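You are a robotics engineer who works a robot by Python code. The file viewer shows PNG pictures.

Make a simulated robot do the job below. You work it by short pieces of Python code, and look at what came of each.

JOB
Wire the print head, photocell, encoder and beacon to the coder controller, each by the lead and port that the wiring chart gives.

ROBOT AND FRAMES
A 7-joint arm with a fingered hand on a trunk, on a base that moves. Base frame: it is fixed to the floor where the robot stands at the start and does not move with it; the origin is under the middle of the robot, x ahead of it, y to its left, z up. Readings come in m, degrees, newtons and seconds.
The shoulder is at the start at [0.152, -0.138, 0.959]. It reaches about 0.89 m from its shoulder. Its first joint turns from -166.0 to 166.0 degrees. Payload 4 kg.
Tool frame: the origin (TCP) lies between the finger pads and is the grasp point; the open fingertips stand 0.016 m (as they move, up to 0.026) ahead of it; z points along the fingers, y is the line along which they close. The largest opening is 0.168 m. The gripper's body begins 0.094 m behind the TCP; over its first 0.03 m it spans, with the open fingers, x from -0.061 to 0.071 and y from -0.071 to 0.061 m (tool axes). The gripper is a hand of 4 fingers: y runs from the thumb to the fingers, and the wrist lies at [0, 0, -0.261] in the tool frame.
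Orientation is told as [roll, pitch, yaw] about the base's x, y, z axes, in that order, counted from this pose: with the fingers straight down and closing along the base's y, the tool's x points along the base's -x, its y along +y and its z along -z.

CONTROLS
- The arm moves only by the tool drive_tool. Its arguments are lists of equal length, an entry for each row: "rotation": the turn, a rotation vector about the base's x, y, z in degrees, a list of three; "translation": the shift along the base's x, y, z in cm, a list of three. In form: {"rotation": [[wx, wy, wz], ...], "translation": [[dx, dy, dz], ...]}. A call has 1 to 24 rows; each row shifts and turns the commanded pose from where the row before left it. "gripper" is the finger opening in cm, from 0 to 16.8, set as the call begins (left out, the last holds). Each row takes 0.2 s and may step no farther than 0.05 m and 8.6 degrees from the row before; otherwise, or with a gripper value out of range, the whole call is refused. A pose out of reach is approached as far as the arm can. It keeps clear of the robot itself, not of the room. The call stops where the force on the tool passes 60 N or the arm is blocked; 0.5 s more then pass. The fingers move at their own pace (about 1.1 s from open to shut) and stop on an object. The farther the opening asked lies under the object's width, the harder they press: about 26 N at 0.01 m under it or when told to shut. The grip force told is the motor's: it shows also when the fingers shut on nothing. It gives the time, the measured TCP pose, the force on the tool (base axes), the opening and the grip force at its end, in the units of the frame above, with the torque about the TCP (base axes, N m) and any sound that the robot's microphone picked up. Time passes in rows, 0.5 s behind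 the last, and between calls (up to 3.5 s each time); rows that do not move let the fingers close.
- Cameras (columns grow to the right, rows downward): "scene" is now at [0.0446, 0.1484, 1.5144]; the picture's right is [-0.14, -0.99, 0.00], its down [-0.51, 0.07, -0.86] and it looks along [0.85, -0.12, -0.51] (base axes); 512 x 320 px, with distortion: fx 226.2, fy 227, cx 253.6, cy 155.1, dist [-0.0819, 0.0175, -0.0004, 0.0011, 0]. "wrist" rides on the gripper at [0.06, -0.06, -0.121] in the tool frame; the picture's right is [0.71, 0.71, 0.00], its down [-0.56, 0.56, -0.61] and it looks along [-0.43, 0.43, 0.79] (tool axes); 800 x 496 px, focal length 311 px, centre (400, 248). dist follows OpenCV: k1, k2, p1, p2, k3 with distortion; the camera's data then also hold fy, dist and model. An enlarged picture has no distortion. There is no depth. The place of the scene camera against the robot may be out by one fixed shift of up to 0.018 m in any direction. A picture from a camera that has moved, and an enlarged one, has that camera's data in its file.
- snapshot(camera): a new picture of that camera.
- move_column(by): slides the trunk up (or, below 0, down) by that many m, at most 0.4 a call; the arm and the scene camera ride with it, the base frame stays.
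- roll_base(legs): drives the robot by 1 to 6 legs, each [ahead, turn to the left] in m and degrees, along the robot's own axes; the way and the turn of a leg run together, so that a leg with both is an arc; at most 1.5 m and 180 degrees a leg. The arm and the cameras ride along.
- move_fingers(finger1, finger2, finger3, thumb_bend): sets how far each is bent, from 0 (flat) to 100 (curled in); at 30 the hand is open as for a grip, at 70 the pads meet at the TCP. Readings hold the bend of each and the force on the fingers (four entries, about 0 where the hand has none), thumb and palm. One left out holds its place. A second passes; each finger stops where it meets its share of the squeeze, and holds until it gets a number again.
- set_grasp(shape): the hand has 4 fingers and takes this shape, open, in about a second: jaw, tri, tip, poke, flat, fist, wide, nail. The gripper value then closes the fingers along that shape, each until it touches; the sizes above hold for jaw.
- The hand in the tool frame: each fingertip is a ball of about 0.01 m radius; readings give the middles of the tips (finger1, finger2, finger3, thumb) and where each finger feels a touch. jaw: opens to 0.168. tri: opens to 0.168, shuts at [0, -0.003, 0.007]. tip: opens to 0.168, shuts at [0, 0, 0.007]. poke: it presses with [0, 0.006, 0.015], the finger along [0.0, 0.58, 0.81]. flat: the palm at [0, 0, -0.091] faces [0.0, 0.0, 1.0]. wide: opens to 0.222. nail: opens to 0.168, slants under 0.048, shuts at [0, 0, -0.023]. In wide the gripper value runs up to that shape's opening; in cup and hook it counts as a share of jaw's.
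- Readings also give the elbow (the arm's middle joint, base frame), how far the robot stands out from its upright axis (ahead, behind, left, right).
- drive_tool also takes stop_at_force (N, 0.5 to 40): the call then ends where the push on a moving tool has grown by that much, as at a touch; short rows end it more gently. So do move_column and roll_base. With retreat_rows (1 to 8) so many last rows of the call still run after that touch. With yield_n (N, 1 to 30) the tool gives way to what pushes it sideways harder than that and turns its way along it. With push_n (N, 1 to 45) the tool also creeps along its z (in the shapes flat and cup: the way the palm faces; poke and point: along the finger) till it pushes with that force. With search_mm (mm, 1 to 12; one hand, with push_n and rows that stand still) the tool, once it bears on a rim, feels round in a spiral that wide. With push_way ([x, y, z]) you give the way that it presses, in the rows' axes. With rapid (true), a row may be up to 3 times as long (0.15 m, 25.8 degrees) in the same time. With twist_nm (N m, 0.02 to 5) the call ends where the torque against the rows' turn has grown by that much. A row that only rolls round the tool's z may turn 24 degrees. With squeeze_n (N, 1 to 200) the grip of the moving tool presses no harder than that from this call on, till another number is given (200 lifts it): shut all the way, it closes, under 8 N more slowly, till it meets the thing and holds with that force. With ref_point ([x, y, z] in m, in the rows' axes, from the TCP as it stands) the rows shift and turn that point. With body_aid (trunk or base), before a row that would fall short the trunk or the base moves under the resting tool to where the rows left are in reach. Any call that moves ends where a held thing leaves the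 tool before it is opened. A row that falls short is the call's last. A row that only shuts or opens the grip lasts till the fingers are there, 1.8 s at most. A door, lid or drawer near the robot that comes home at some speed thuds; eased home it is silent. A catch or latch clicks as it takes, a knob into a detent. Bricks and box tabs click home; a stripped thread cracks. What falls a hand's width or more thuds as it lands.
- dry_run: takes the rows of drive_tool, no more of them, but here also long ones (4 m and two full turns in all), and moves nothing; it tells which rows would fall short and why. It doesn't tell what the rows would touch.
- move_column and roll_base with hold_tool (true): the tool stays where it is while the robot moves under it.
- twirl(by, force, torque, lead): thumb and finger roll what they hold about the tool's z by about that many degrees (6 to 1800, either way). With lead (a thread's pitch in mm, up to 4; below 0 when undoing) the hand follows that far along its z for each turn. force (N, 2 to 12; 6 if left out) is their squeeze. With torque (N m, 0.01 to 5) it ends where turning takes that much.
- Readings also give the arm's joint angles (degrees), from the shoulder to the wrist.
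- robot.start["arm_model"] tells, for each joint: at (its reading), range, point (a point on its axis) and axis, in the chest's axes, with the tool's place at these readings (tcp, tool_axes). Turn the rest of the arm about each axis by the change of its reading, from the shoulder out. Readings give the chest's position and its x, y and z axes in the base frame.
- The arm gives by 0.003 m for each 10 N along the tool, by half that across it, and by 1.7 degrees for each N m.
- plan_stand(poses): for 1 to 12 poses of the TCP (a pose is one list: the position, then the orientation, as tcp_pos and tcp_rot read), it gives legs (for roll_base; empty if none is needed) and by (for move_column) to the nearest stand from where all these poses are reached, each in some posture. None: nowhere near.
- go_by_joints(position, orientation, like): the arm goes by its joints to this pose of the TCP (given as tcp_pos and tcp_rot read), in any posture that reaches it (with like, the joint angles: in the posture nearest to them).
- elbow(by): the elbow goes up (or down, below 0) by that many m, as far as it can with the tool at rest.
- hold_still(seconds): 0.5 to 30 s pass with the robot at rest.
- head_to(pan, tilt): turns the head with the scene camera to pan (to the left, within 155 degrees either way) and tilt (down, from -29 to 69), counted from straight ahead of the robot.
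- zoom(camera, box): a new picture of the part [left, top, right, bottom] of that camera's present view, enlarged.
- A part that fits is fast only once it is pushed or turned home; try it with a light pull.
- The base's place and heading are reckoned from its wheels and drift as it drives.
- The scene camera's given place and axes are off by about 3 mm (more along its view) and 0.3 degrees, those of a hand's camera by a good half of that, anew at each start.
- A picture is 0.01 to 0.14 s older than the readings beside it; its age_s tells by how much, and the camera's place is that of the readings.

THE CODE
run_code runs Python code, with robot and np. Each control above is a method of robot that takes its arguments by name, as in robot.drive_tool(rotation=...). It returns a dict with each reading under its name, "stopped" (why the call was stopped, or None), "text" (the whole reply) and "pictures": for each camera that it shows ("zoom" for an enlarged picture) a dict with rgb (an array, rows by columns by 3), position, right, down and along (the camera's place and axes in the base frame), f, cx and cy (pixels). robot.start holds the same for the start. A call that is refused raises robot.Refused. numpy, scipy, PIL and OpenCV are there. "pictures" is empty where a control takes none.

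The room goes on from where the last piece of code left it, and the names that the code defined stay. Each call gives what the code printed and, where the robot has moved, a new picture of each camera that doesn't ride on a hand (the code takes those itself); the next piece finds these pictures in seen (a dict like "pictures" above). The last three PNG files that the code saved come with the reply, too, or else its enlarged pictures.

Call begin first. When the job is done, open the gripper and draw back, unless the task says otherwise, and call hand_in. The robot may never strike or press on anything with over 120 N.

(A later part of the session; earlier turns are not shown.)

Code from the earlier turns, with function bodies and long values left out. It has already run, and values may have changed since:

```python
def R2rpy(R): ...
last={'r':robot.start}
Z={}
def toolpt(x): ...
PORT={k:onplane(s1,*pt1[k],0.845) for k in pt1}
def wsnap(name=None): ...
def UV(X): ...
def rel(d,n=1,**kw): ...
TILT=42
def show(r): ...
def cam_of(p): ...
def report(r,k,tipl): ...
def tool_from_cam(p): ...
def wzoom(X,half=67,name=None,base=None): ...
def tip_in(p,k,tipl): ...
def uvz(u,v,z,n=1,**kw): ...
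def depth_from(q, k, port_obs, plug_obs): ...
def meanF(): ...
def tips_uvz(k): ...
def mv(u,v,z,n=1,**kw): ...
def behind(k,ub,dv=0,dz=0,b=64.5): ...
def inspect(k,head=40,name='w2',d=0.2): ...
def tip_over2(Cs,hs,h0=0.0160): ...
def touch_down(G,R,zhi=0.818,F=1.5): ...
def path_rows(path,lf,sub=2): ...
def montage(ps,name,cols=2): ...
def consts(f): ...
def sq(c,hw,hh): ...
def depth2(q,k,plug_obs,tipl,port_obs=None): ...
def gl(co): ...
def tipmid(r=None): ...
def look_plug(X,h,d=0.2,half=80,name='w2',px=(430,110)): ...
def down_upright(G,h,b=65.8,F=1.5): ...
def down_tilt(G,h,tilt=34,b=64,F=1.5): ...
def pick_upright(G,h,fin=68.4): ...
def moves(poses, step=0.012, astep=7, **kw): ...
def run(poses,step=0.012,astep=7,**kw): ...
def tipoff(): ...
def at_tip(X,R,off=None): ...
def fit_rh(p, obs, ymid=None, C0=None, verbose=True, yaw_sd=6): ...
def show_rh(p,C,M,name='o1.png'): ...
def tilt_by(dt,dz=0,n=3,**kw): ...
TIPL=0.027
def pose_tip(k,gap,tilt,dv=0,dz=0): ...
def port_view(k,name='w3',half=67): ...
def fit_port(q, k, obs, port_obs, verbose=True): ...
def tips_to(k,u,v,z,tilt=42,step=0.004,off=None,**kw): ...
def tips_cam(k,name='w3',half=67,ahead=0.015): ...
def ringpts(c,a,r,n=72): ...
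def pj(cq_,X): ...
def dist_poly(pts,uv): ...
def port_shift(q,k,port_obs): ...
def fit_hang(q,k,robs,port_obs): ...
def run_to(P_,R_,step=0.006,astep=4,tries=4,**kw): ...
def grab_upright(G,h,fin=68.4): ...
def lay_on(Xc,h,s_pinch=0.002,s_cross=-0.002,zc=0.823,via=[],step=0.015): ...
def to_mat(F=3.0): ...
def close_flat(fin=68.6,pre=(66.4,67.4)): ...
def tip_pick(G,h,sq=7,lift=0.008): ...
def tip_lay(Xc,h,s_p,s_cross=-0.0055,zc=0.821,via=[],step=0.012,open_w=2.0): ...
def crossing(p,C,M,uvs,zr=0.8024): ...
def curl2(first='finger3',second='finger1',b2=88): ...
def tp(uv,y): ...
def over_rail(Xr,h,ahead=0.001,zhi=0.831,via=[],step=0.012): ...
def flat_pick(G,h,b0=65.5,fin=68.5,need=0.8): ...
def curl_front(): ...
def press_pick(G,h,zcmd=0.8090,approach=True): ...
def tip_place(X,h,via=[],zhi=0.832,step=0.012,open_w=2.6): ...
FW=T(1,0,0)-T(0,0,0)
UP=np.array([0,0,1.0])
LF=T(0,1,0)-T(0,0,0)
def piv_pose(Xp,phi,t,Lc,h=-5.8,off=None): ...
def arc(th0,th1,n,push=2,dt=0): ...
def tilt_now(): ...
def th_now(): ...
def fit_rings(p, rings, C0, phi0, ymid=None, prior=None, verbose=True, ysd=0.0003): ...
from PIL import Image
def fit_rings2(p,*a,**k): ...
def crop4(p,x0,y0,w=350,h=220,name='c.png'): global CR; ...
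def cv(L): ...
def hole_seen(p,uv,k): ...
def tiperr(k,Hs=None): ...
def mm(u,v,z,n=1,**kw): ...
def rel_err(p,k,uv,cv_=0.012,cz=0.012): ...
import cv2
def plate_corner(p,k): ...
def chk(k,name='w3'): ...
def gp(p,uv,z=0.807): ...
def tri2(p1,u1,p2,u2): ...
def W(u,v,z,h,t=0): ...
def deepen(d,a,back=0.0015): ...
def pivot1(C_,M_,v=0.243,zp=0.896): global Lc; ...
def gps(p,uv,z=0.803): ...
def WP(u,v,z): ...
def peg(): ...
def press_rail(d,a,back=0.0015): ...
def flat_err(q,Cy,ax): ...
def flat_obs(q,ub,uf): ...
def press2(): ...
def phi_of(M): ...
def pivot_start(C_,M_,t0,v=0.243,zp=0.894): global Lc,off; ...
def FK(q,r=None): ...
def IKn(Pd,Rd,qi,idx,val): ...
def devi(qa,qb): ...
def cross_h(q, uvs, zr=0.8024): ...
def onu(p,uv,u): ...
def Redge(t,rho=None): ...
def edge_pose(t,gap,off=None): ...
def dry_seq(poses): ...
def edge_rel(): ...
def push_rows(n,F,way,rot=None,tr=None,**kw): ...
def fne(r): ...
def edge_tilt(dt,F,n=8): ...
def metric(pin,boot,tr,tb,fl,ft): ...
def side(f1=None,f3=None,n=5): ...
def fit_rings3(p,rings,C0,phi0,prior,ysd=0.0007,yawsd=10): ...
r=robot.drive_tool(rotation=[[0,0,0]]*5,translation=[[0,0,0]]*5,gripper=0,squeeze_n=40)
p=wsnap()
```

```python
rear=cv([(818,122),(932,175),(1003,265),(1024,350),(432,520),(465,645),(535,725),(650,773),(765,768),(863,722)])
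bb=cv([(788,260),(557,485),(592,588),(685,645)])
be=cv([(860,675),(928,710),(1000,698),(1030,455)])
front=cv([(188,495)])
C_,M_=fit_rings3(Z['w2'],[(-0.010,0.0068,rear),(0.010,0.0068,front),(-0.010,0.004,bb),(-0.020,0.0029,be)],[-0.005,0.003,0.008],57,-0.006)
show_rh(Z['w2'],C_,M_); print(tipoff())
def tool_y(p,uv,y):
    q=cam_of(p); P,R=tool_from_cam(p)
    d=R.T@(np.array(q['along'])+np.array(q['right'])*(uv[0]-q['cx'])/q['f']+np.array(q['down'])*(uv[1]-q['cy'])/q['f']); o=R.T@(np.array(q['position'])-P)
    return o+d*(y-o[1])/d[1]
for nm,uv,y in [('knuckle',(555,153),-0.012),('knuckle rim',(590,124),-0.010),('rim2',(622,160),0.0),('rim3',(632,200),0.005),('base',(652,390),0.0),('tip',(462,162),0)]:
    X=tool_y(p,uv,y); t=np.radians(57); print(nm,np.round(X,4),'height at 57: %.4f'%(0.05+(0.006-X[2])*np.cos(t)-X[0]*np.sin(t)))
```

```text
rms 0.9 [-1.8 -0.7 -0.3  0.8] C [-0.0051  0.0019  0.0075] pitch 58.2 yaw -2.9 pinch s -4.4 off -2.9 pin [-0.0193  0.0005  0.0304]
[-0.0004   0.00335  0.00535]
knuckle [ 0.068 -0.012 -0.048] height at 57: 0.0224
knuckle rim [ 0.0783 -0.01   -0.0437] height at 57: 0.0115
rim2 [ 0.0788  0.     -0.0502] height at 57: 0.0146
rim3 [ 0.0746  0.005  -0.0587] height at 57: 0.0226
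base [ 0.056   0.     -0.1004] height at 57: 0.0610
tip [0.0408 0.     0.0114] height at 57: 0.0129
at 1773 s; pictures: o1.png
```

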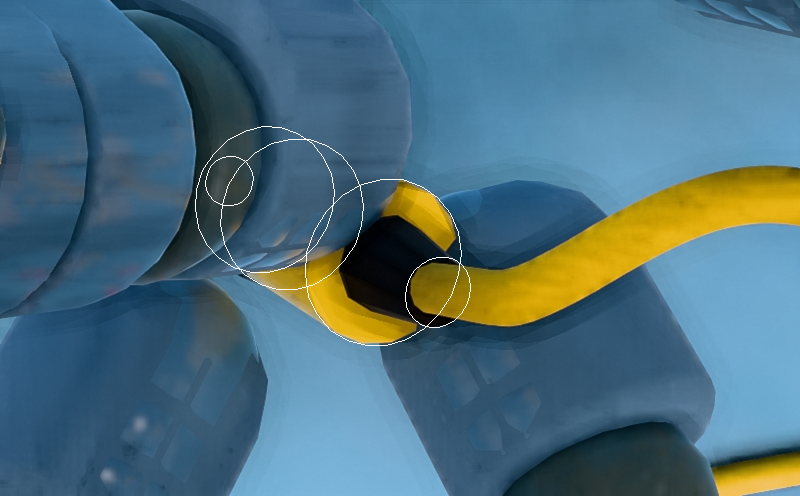

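```python
side(f1=61,f3=63,n=3)
CH,MH=C_.copy(),M_.copy(); KP='D'
TI=phi_of(MH)
Pt,Rt=pose_tip('D',0.025,TI,dv=-0.012,dz=0.0)
print(R2rpy(Rt),Rt@MH[:,0],FW)
off=tipoff()
way=[W(-0.24,0.03,0.88,-5.8,0),W(-0.20,-0.03,0.895,-5.8,30),(Pt-FW*0.05+UP*0.035,Rt),(Pt+UP*0.012,Rt)]
dry_seq(way)
r=run(way,step=0.02,astep=6)
r=run([(Pt,Rt)],step=0.005,astep=6,stop_at_force=4)
show(r); print(r['stopped'],r['joint angles'],UV(toolpt(CH+MH[:,0]*0.027))-UV(PORT['D']))
port_view('D')
```

```text
[61.0, 67.0, 63.0, 69.0] [[0.028, -0.0003, 0.0072], [-0.0001, 0.0157, 0.0068], [-0.0243, -0.0007, 0.007], [-0.0007, -0.009, 0.0039]] [0.1, 10.1, 0.0, 0.1, 10.1, 0.1] [None, [-0.001, 0.0089, 0.0071], None, [-0.0009, -0.0037, 0.0039]]
[ 3.97569335e-16 -5.81689753e+01 -2.91035471e+00] [ 9.94880709e-01 -1.01056297e-01  8.90361003e-17] [ 0.99505557 -0.09931975  0.        ]
every row is in reach
fingertips at the last pose, as now bent (base frame): [[0.84, -0.22, 0.833], [0.856, -0.205, 0.857], [0.867, -0.221, 0.877], [0.852, -0.229, 0.858]]
 b 67.0 69.0 tips [0.0157, 0.0068] [-0.009, 0.0039] ff 9.8 9.8 touch [[-0.0009, 0.0091, 0.0063], [-0.0014, -0.0035, 0.0037]] F [0.3, 0.0, -0.3] z 0.8507
None [-12.8, 64.2, 35.4, 128.5, -46.0, -20.2, -145.0] [-0.02617829 -0.01414651  0.00059691]
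tip [-27.1 -12.4   1.9]
at 1778 s; pictures: scene, w1.png, w3.png, o1.png
```

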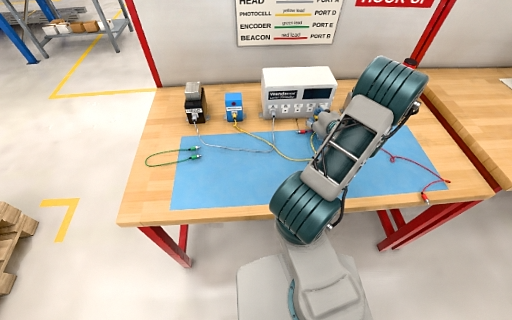

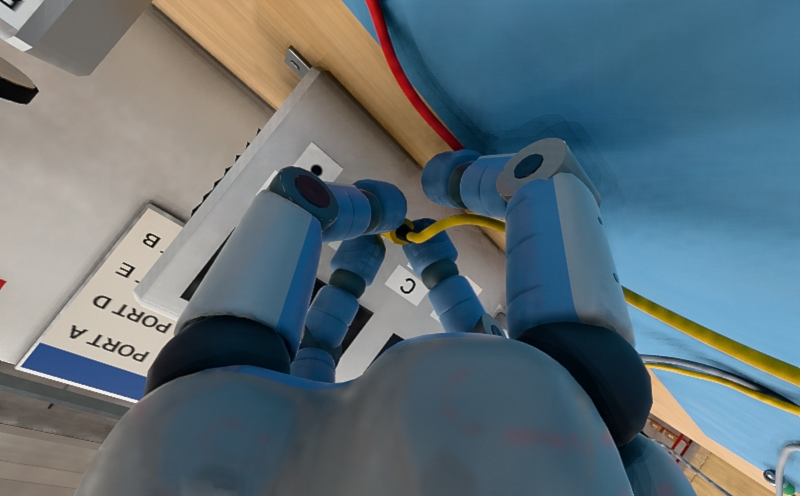

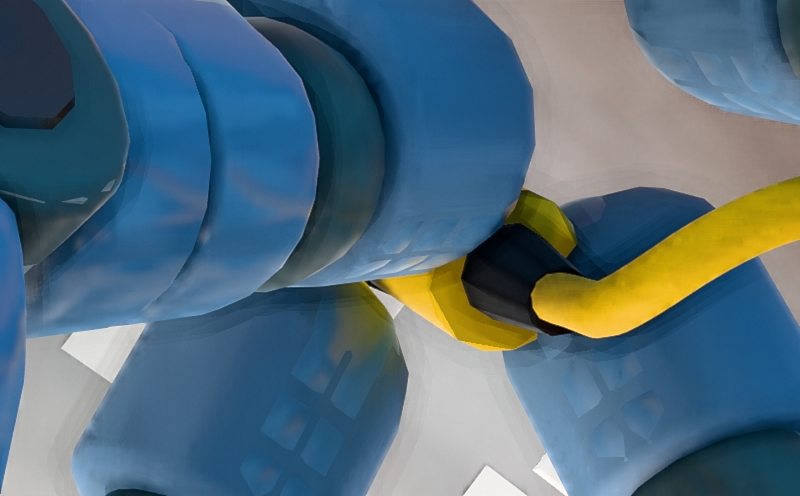

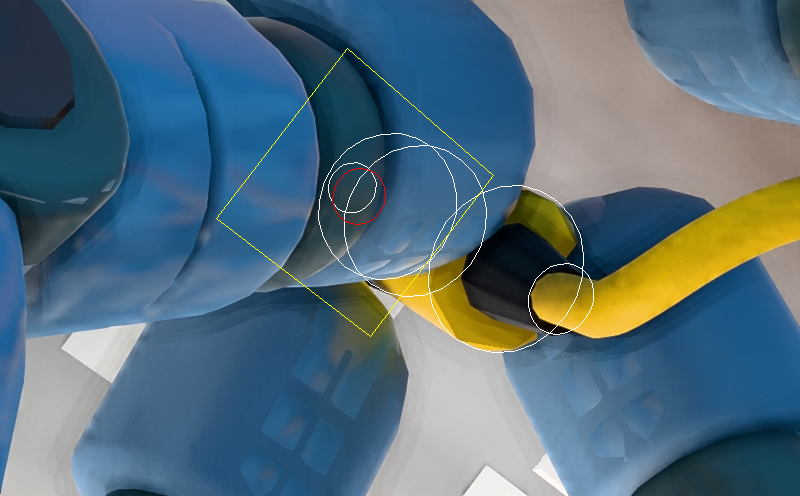

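```python
def hole_blob(q,X):
    g=pj(cam_of(q),X)[0]; im=cv2.GaussianBlur(q['rgb'].astype(np.float32),(5,5),0).mean(2)
    x0,y0=max(int(g[0])-70,0),max(int(g[1])-70,0); sub=im[y0:y0+140,x0:x0+140]
    thr=(np.percentile(sub,5)+np.percentile(sub,75))/2
    n,lab,st,ce=cv2.connectedComponentsWithStats((sub<thr).astype(np.uint8))
    best=None
    for i in range(1,n):
        x,y,w,h,a=st[i]
        if a<300 or x==0 or y==0 or x+w>=sub.shape[1] or y+h>=sub.shape[0]: continue
        d=np.hypot(ce[i][0]+x0-g[0],ce[i][1]+y0-g[1])
        if best is None or d<best[0]: best=(d,(ce[i][0]+x0,ce[i][1]+y0),a)
    return best
def chk_ref(k,ref,name='w4'):
    Z[name]=q=wzoom(PORT[ref],55,name); b=hole_blob(q,PORT[ref])
    if b is None: print('no hole'); return None
    sh=hole_seen(q,b[1],ref)-PORT[ref]; P,R=q['tcp']
    e=(UV(P+R@(CH+MH[:,0]*0.027))-UV(PORT[k]+sh))*1e3
    print('blob',np.round(b[1]),b[2],'shift',np.round([sh@LF*1e3,sh[2]*1e3],1),'pin err',np.round(e,1)); return e
e=chk_ref('D','E')
mm(-e[0]-7,-e[1],-e[2],5,stop_at_force=4)
e=chk_ref('D','E')
p=wsnap()
```

```text
no hole
Traceback (most recent call last):
  File "code379", line 20, in <module>
    mm(-e[0]-7,-e[1],-e[2],5,stop_at_force=4)
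        ~^^^
TypeError: 'NoneType' object is not subscriptable
at 1778 s; pictures: w4.png
```

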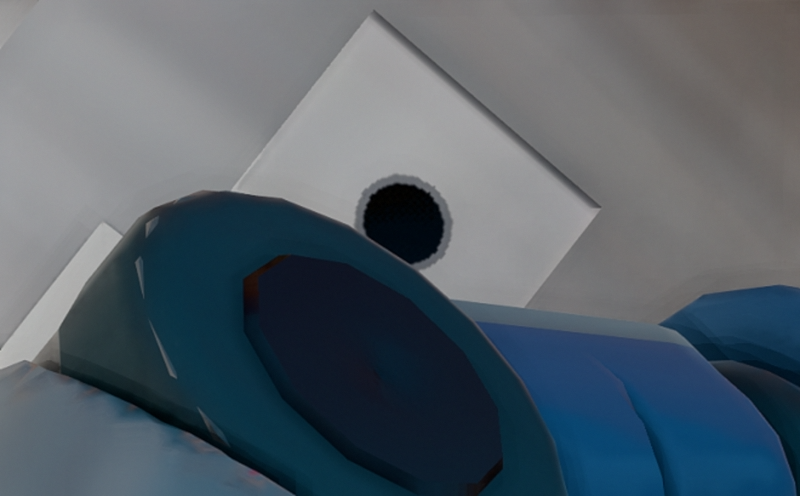

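```python
def err_ref(q,k,ref,uv):
    sh=hole_seen(q,uv,ref)-PORT[ref]; P,R=q['tcp']
    e=(UV(P+R@(CH+MH[:,0]*0.027))-UV(PORT[k]+sh))*1e3
    print('shift',np.round([sh@LF*1e3,sh[2]*1e3],1),'pin err',np.round(e,1)); return e
e=err_ref(Z['w4'],'D','E',(404,223))
mm(-e[0]-7,-e[1],-e[2],5,stop_at_force=4)
e=chk_ref('D','E')
Z['w2']=wzoom(tipmid(),67,'w2'); show_rh(Z['w2'],CH,MH)
```

```text
shift [0.5 0.7] pin err [-27.1 -12.8   1.2]
F uvz [ 0.6  0.1 -1.3] gf 9.5 ff [0.0, 9.9, 0.0, 0.1, 9.9, 0.0] None []
blob [418. 224.] 7236 shift [1.  0.1] pin err [-6.4  0.5  1.8]
at 1780 s; pictures: scene, w4.png, w2.png, o1.png
```

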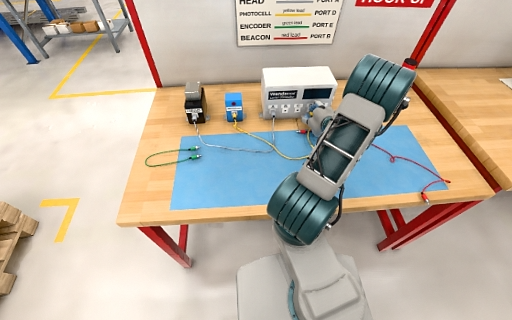

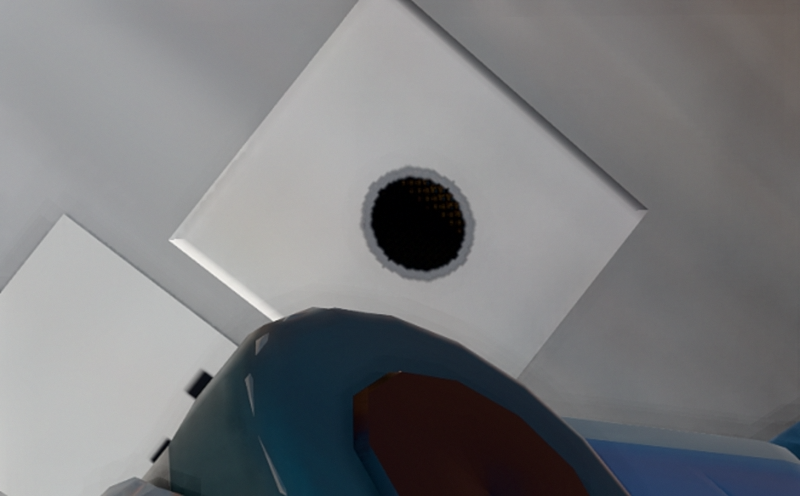

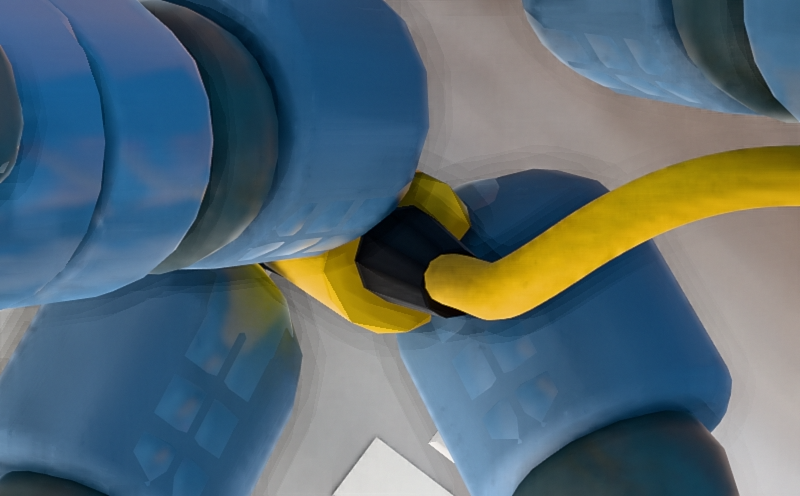

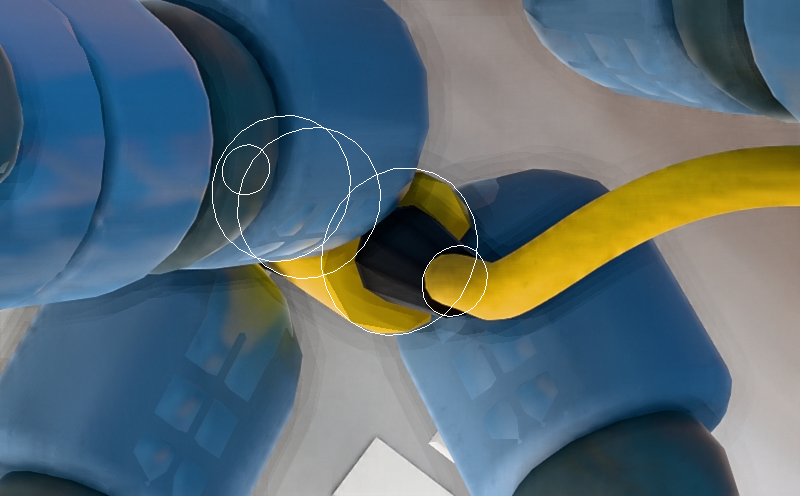

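```python
mm(2.5,-e[1],-e[2],3,stop_at_force=4)
e=chk_ref('D','E')
mm(1.5,-0.8*e[1],-0.8*e[2],2,stop_at_force=4)
e=chk_ref('D','E')
if max(abs(e[1]),abs(e[2]))<1.0:
    r=mm(8,-0.5*e[1],-0.5*e[2],12,stop_at_force=4); print(r['touch'])
    e=chk_ref('D','E')
Z['w2']=wzoom(tipmid(),67,'w2'); show_rh(Z['w2'],CH,MH)
```

```text
F uvz [ 0.2 -0.8 -0.5] gf 10.0 ff [0.0, 9.9, 0.1, 0.0, 9.7, 0.0] None []
blob [412. 198.] 7360 shift [-0.4 -1. ] pin err [-3.3  0.5 -0.7]
F uvz [ 0.5 -0.3  1.1] gf 10.0 ff [0.0, 10.1, 0.1, 0.1, 9.9, 0.1] None []
blob [423. 215.] 7540 shift [ 0.9 -0.5] pin err [-2.7  0.4 -0.8]
F uvz [-1.  -0.3  1. ] gf 10.0 ff [0.1, 10.3, 0.1, 0.1, 10.2, 0.0] stopped in row 9: the force on the tool changed by as much as was asked; the commanded pose now lies on the row's line, as far along as the tool got []
[None, [-0.0009, 0.0083, 0.0069], None, [-0.0006, -0.0037, 0.0039]]
blob [406. 202.] 7621 shift [-0.5 -0.5] pin err [ 1.   0.3 -0.6]
at 1784 s; pictures: scene, w4.png, w2.png, o1.png
```

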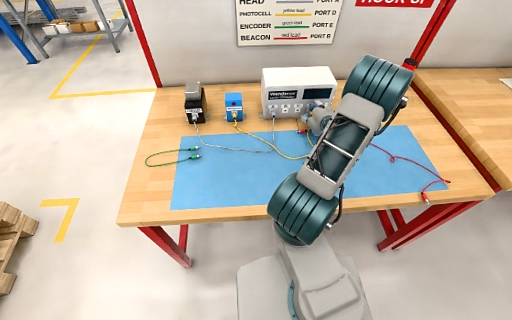

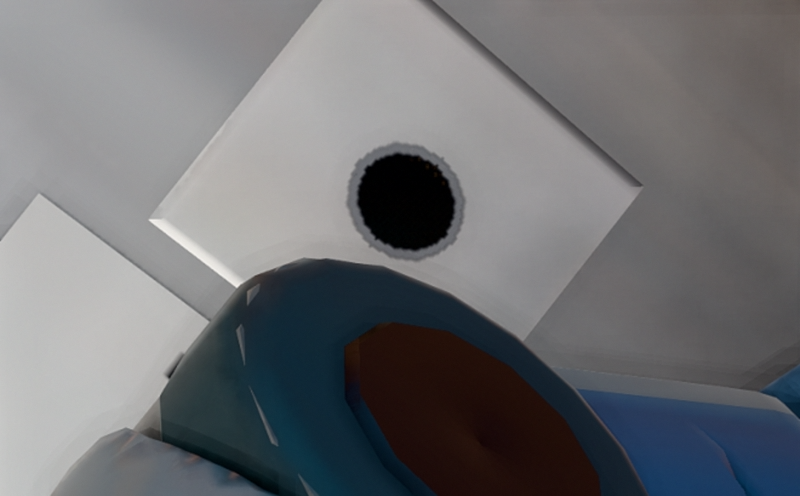

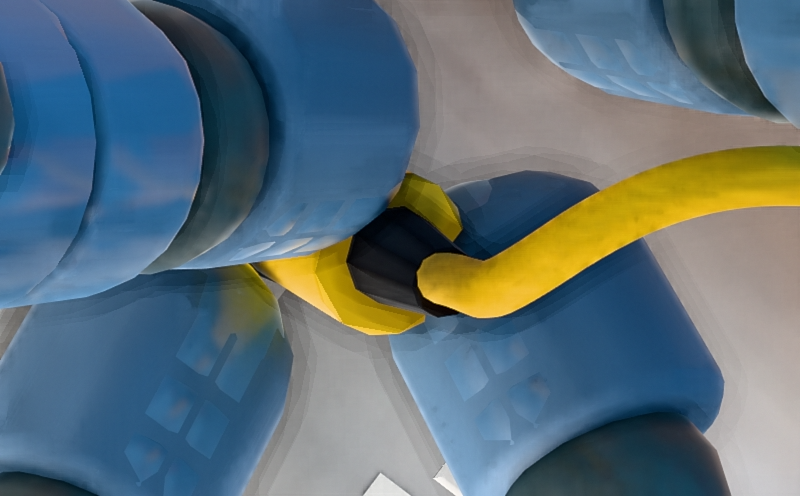

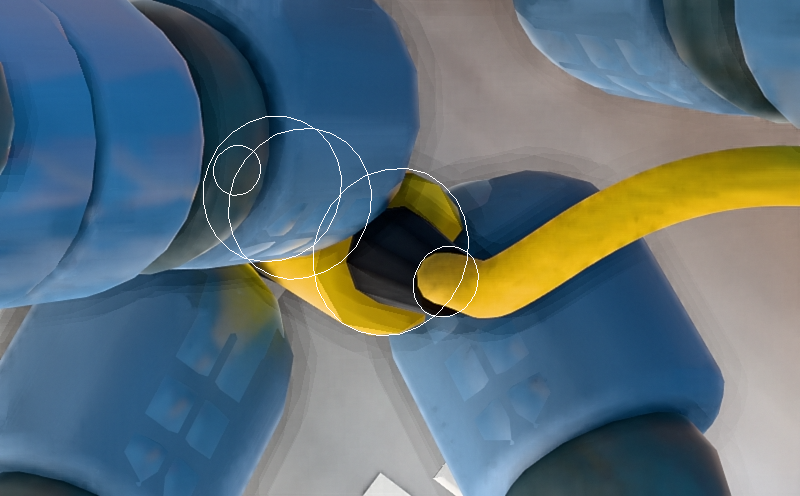

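```python
r=mm(5,0,0.3,8,stop_at_force=6.5); print(r['touch'],r['fingertips'])
e=chk_ref('D','E')
Z['w2']=wzoom(tipmid(),67,'w2'); show_rh(Z['w2'],CH,MH)
```

```text
F uvz [-2.1  0.4  0. ] gf 10.3 ff [0.0, 10.6, 0.0, 0.1, 10.5, 0.0] stopped in row 8: the force on the tool changed by as much as was asked; the commanded pose now lies on the row's line, as far along as the tool got []
[None, [-0.0012, 0.01, 0.0063], None, [-0.0003, -0.0024, 0.0043]] [[0.028, -0.0003, 0.0072], [-0.0001, 0.0157, 0.0068], [-0.0243, -0.0007, 0.007], [0.0003, -0.0094, 0.0036]]
blob [416. 210.] 7793 shift [ 0.3 -0.5] pin err [ 2.   0.2 -0.4]
at 1786 s; pictures: scene, w4.png, w2.png, o1.png
```

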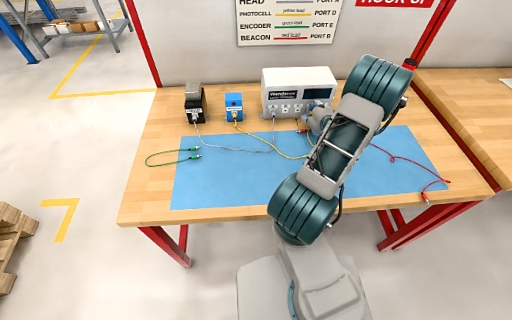

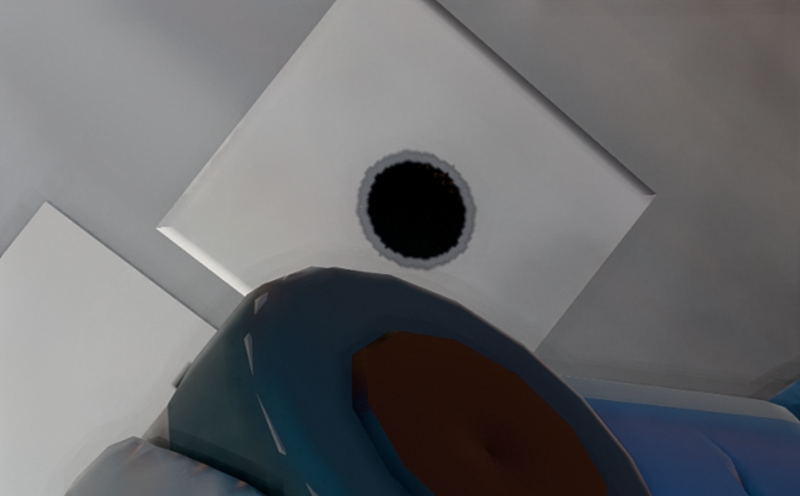

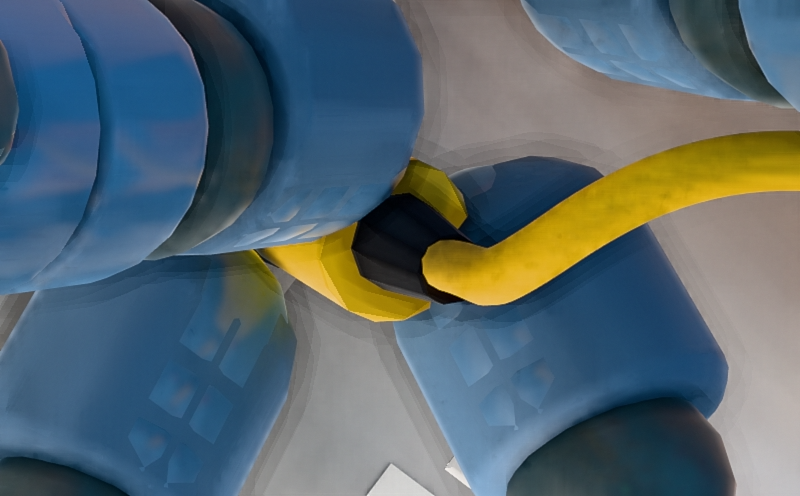

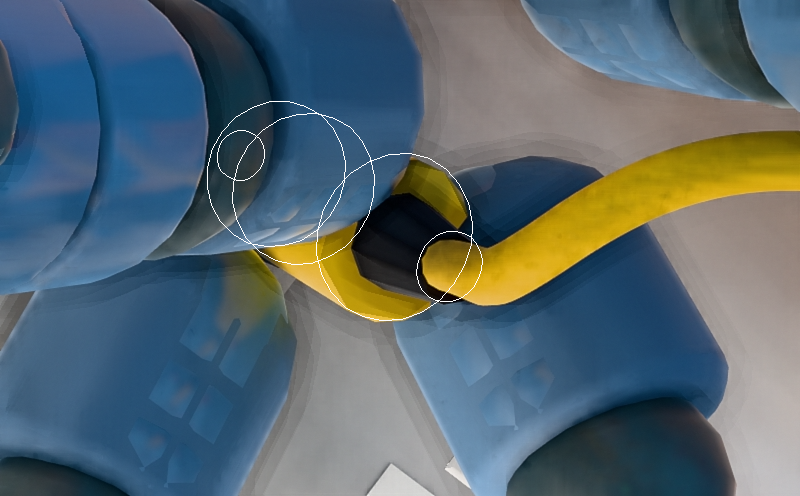

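```python
mm(-0.8,0,0,1)
def mF(sec=1.0):
    r=robot.hold_still(seconds=sec); last['r']=r; F=np.array(r.get('mean force') or r['force']); print('mean F',np.round([F@FW,F@LF,F[2]],2)); return F
mF()
mm(0,0,2.6,3); mF()
e=chk_ref('D','E')
Z['w2']=wzoom(tipmid(),67,'w2'); show_rh(Z['w2'],CH,MH)
```

```text
F uvz [-1.9  0.6  0. ] gf 10.7 ff [0.0, 10.5, 0.1, 0.0, 10.6, 0.0] None []
mean F [-1.88  0.46 -0.24]
F uvz [-0.9  0.8 -0.2] gf 10.8 ff [0.1, 10.5, 0.1, 0.0, 10.4, 0.1] None []
mean F [-0.9   0.09 -0.93]
blob [419. 220.] 7814 shift [ 0.9 -0.2] pin err [1.4 0.3 1.4]
at 1790 s; pictures: scene, w4.png, w2.png, o1.png
```

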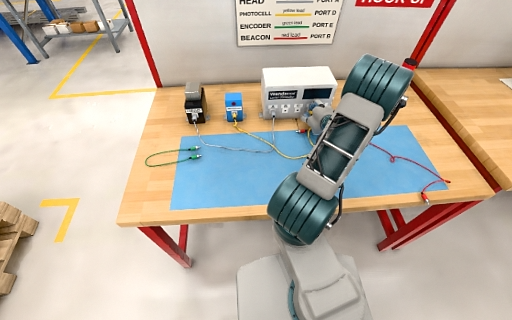

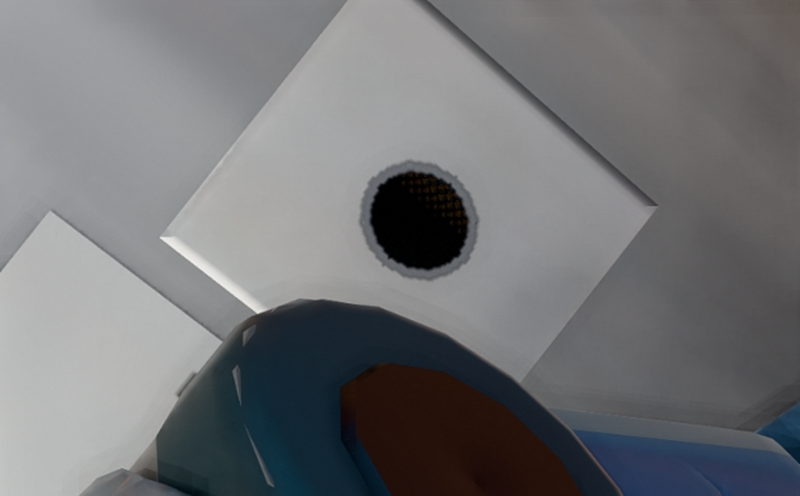

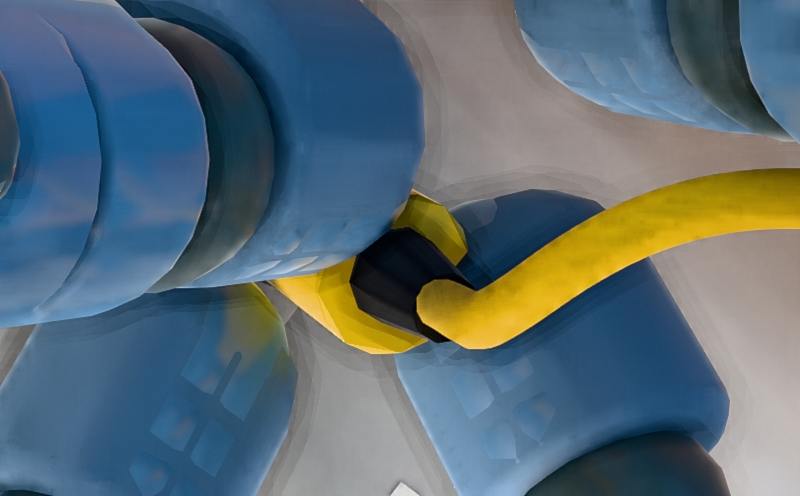

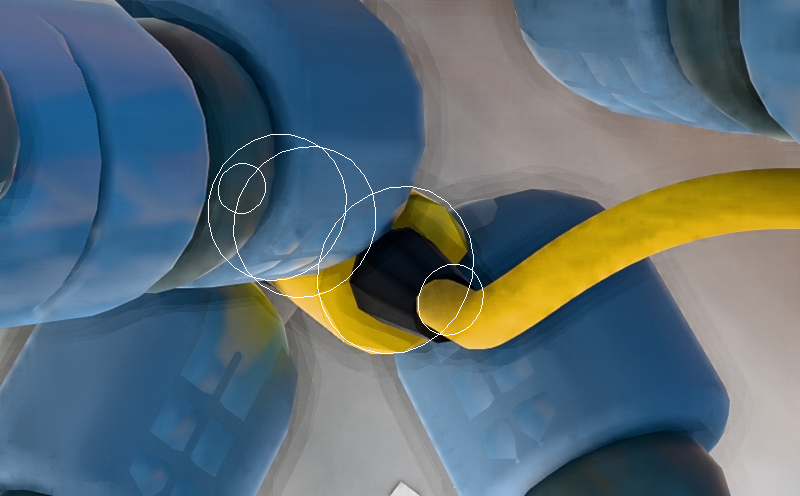

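```python
mm(0.5,0,-2.2,2)
r=push_rows(10,8,FW); F=np.array(r.get('mean force')); print(np.round([F@FW,F@LF,F[2]],2),r['force'],r['finger forces'],r['touch'],r['stopped'],[l for l in r['text'].split('\n') if 'heard' in l])
e=chk_ref('D','E')
Z['w2']=wzoom(tipmid(),67,'w2'); show_rh(Z['w2'],CH,MH)
```

```text
F uvz [-1.5  0.9 -0.3] gf 10.2 ff [0.1, 10.4, 0.0, 0.1, 10.3, 0.0] None []
[-6.71  0.65 -0.43] [-7.1, 1.2, -0.1] [0.1, 11.4, 0.0, 0.1, 10.9, 0.0] [None, [-0.0012, 0.0098, 0.0058], None, [-0.0012, -0.0034, 0.0033]] None []
blob [404. 198.] 7824 shift [-0.7 -0.7] pin err [ 2.8 -0.1  0. ]
at 1792 s; pictures: scene, w4.png, w2.png, o1.png
```

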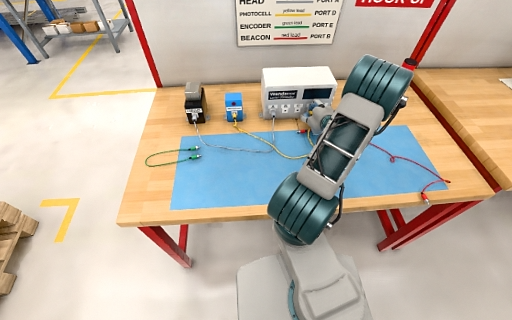

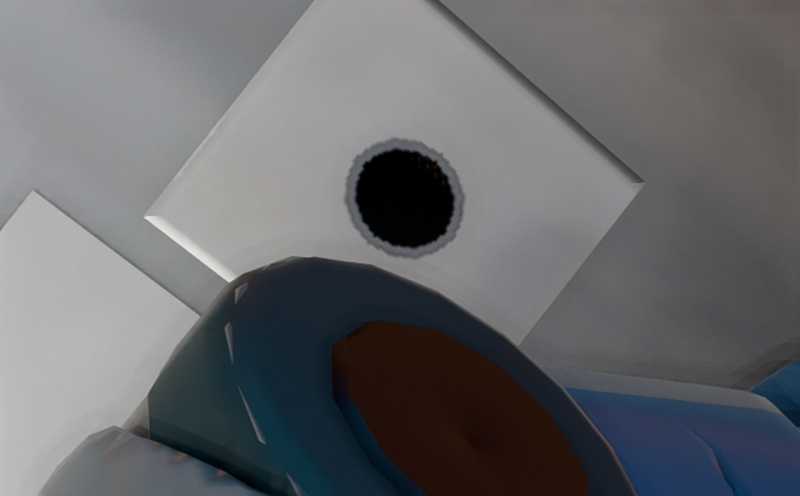

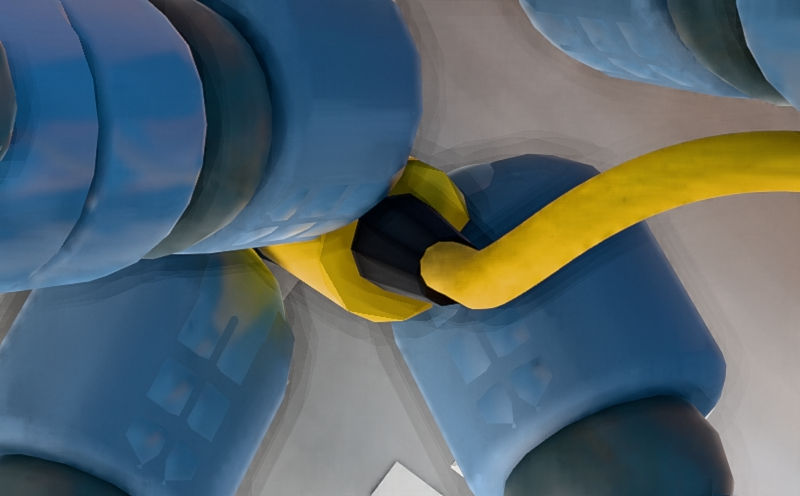

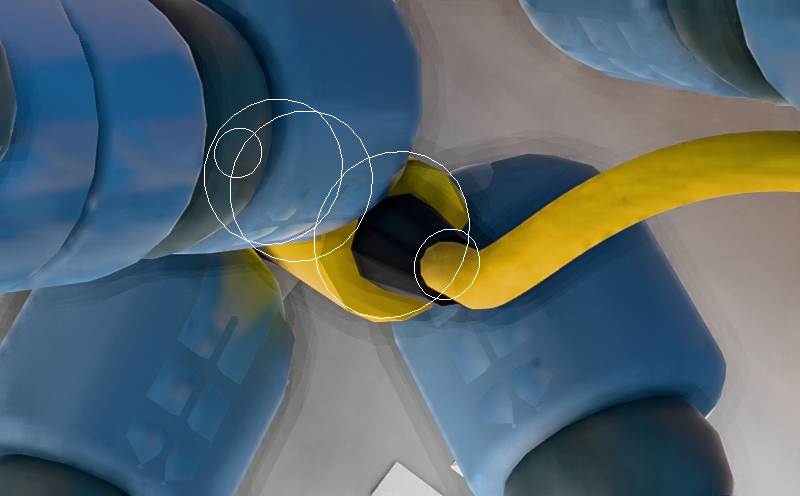

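```python
mm(-2.2,0,0,3); mF(0.5)
r=robot.move_fingers(finger2=65,thumb_bend=66); last['r']=r
print(r['bend'],r['fingertips'],r['finger forces'],r['touch'],r['force'])
Z['w2']=wzoom(tipmid(),67,'w2'); show_rh(Z['w2'],CH,MH)
```

```text
F uvz [-5.7  0.3  0.6] gf 11.2 ff [0.1, 11.2, 0.2, 0.1, 10.6, 0.1] None []
mean F [-5.49  0.48 -0.15]
[61.0, 66.0, 63.0, 66.0] [[0.028, -0.0003, 0.0072], [-0.0006, 0.0176, 0.0073], [-0.0244, -0.0001, 0.0072], [0.0001, -0.0147, 0.0044]] [0.0, 0.1, 0.2, 0.1, 0.1, 0.0] [None, None, [-0.0166, 0.0007, 0.0121], None] [0.5, -0.5, -0.7]
at 1795 s; pictures: scene, w2.png, o1.png
```

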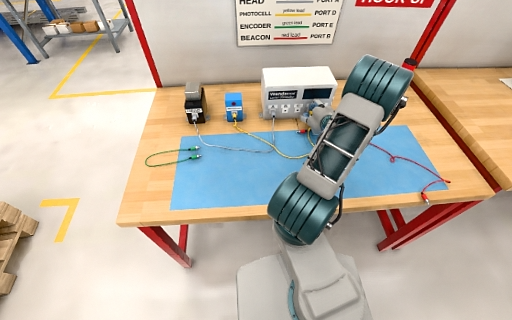

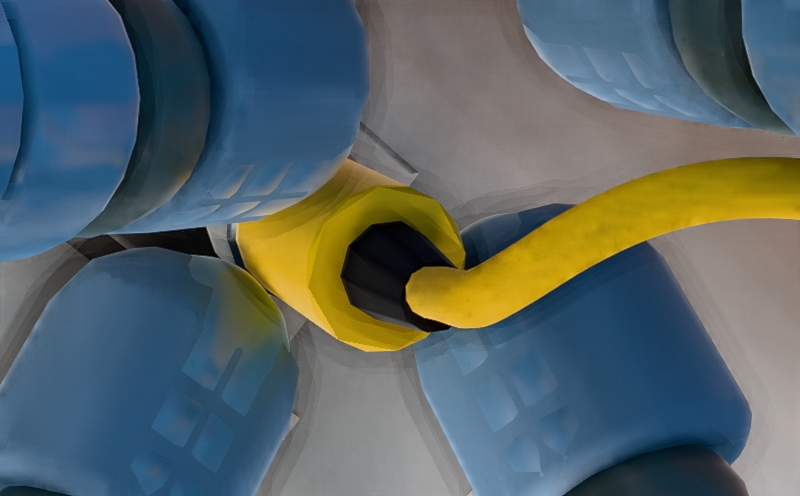

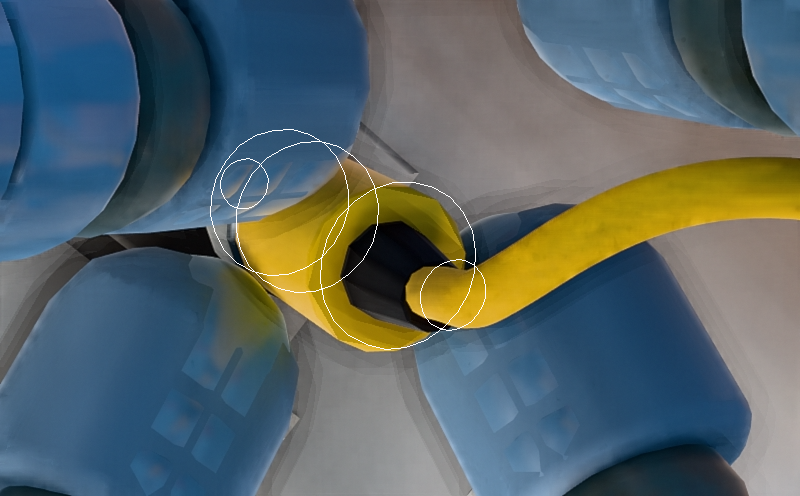

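```python
mm(-8,0,1.0,4)
Z['w2']=wzoom(tipmid(),67,'w2')
mm(-8,0,1.0,4); r=last['r']; print(r['touch'])
Z['w3']=wzoom(tipmid(),67,'w3'); crop4(Z['w3'],180,90)
e=chk_ref('D','E')
```

```text
F uvz [ 0.5  0.4 -0.1] gf 0.1 ff [0.0, 0.0, 0.0, 0.0, 0.1, 0.0] None []
F uvz [-0.1 -0.8  0.8] gf 0.1 ff [0.0, 0.0, 0.0, 0.1, 0.0, 0.0] None []
Traceback (most recent call last):
  File "code386", line 3, in <module>
    mm(-8,0,1.0,4); r=last['r']; print(r['touch'])
                                       ~^^^^^^^^^
KeyError: 'touch'
at 1797 s; pictures: scene, w2.png
```

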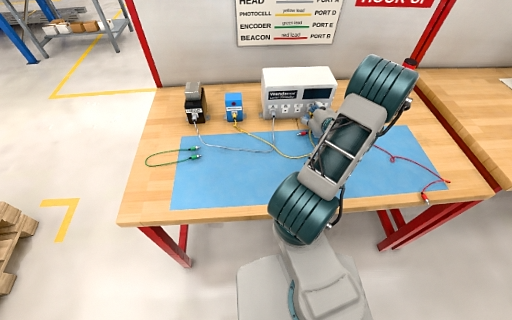

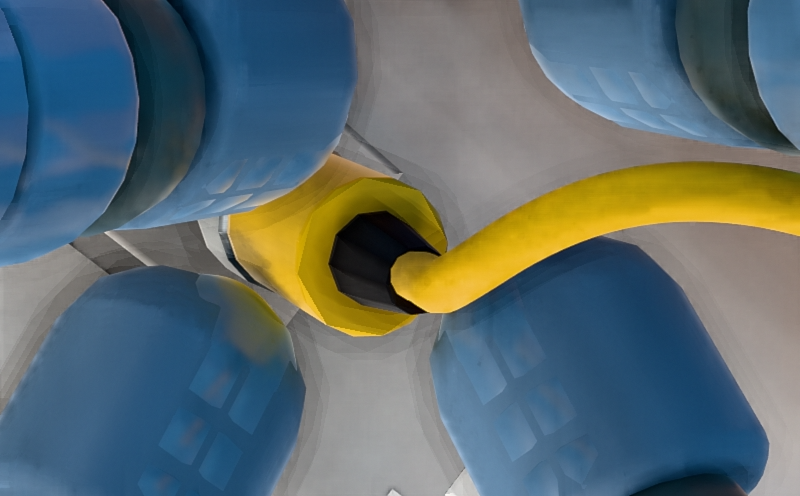

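```python
Z['w3']=wzoom(tipmid(),67,'w3'); crop4(Z['w3'],180,90)
e=chk_ref('D','E')
```

```text
blob [395. 214.] 6768 shift [-0.6  0.6] pin err [-11.6  -0.1   1.6]
at 1797 s; pictures: w3.png, c.png, w4.png
```

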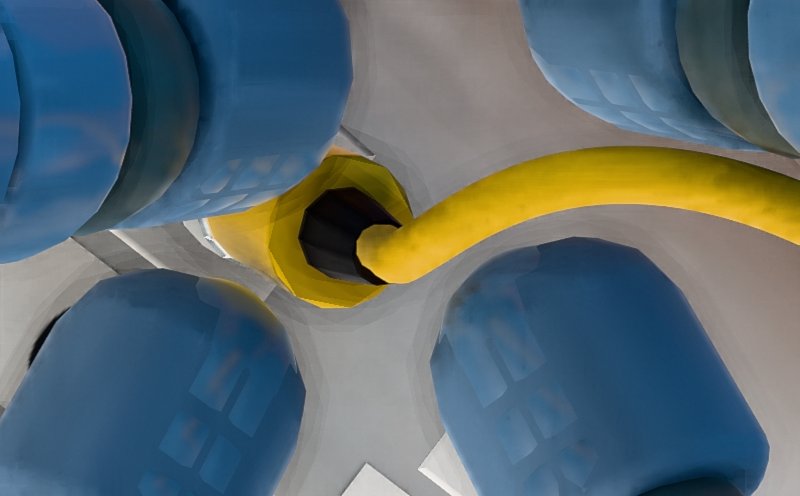

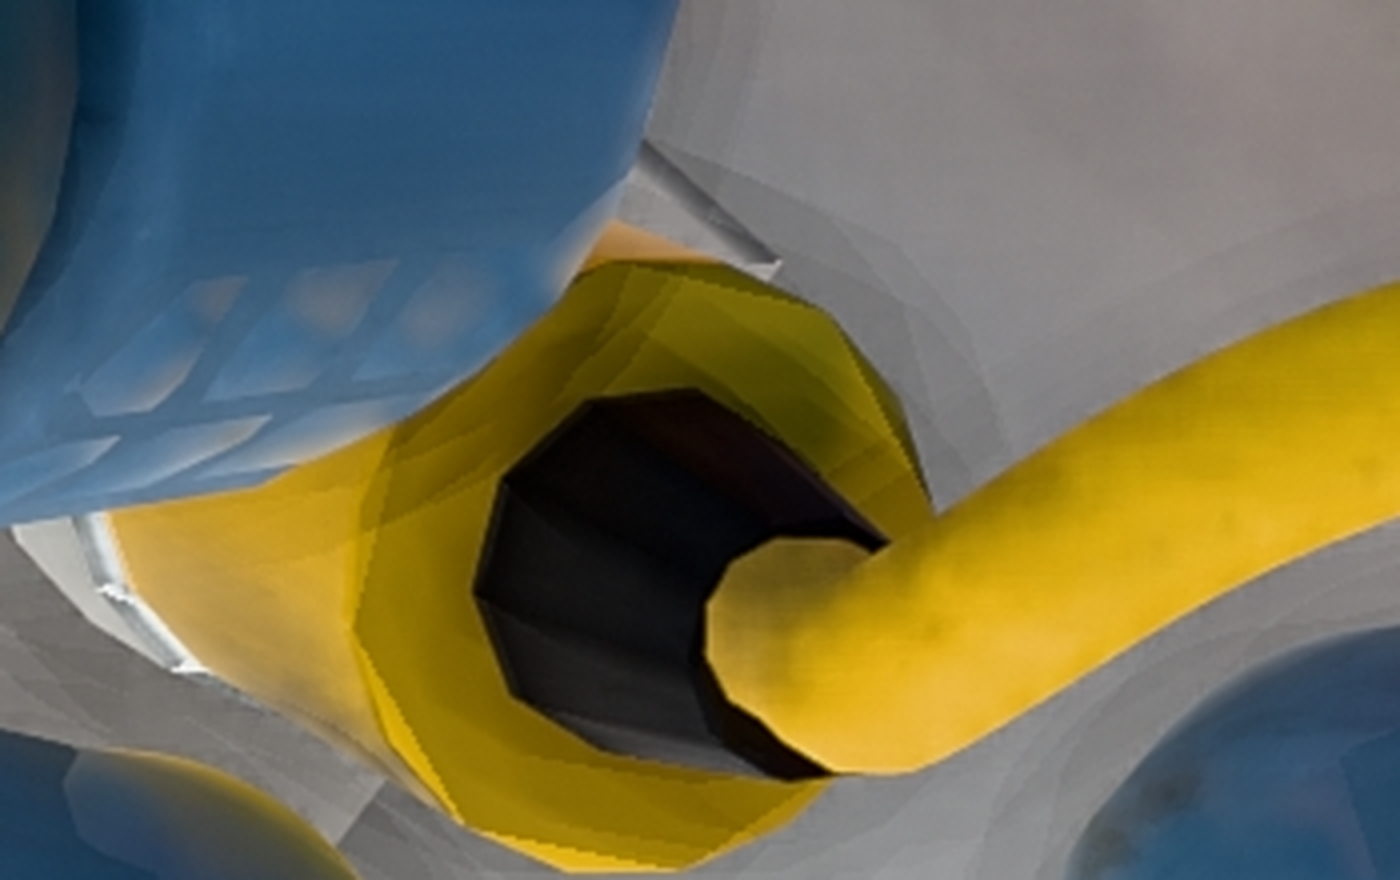

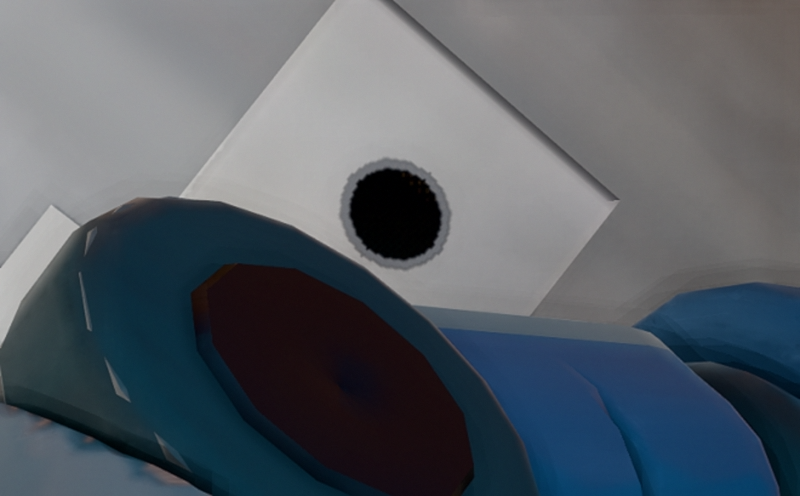

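```python
import inspect as _insp
r=robot.hold_still(seconds=0.5)
print(r['text'])
```

```text
t: 1797.5
tcp_pos: [0.8635, -0.2094, 0.8514]
tcp_rot: [-0.4, -58.1, -2.6]
force: [0.3, 0.1, 0.6]
mean force: [0.02, -0.49, 0.42]
moment: [0.0, -0.01, 0.03]
gripper_width: 0.0186
grip_force: 0.0
shape: fingers
bend: [61.0, 65.0, 63.0, 66.0]
finger forces: [0.0, 0.1, 0.1, 0.0, 0.0, 0.0]
fingertips: [[0.028, -0.0003, 0.0072], [0.0007, 0.0195, 0.0065], [-0.0244, -0.0001, 0.0072], [0.0002, -0.0186, 0.0067]]
joint angles: [-14.2, 61.7, 35.9, 126.6, -43.9, -21.9, -141.3]
elbow: [0.5314, -0.1388, 1.2315]
trunk travel left (down, up): [-0.524, 0.066]
robot x, y, heading: [0.1941, -0.0133, -4.8]
stands out: [0.713, 0.26, 0.267, 0.267]
chest position: [0.1953, -0.0159, 1.0394]
chest axes: [[0.9966, -0.0822, -0.0001], [0.0822, 0.9966, 0.0], [0.0001, 0.0, 1.0]]
head pan, tilt: [-5.1, 52.1]
at 1798 s; pictures: scene
```

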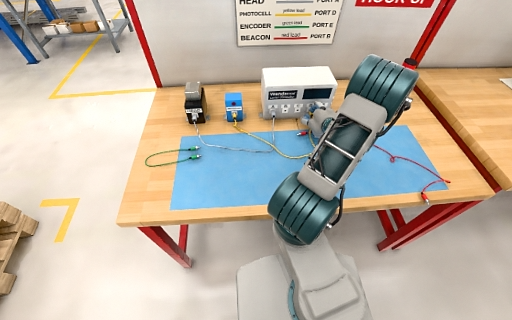

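```python
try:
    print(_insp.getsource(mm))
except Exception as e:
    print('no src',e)
p=wsnap('w0.png') if False else None
q=port_view('D')
print(type(q), KP, TILT, TIPL, CH, MH)
print(PORT)
```

```text
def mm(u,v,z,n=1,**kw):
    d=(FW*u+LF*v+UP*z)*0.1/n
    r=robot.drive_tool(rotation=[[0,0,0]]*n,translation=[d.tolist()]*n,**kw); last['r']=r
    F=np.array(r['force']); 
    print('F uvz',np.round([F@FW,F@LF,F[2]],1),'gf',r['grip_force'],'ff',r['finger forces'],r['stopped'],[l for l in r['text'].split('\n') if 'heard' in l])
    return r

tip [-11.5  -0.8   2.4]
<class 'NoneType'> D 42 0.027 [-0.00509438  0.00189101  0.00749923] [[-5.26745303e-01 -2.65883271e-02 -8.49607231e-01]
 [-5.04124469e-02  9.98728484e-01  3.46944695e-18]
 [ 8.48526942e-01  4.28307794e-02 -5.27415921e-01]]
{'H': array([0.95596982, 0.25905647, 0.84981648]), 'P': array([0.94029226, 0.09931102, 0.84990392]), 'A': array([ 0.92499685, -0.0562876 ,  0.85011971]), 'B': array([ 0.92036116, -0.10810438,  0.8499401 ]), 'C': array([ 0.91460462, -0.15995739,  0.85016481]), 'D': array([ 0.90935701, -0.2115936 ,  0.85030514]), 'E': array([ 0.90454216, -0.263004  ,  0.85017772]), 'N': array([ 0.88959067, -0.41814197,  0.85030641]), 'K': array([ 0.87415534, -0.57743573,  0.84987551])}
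at 1798 s; pictures: w1.png, w3.png, o1.png
```

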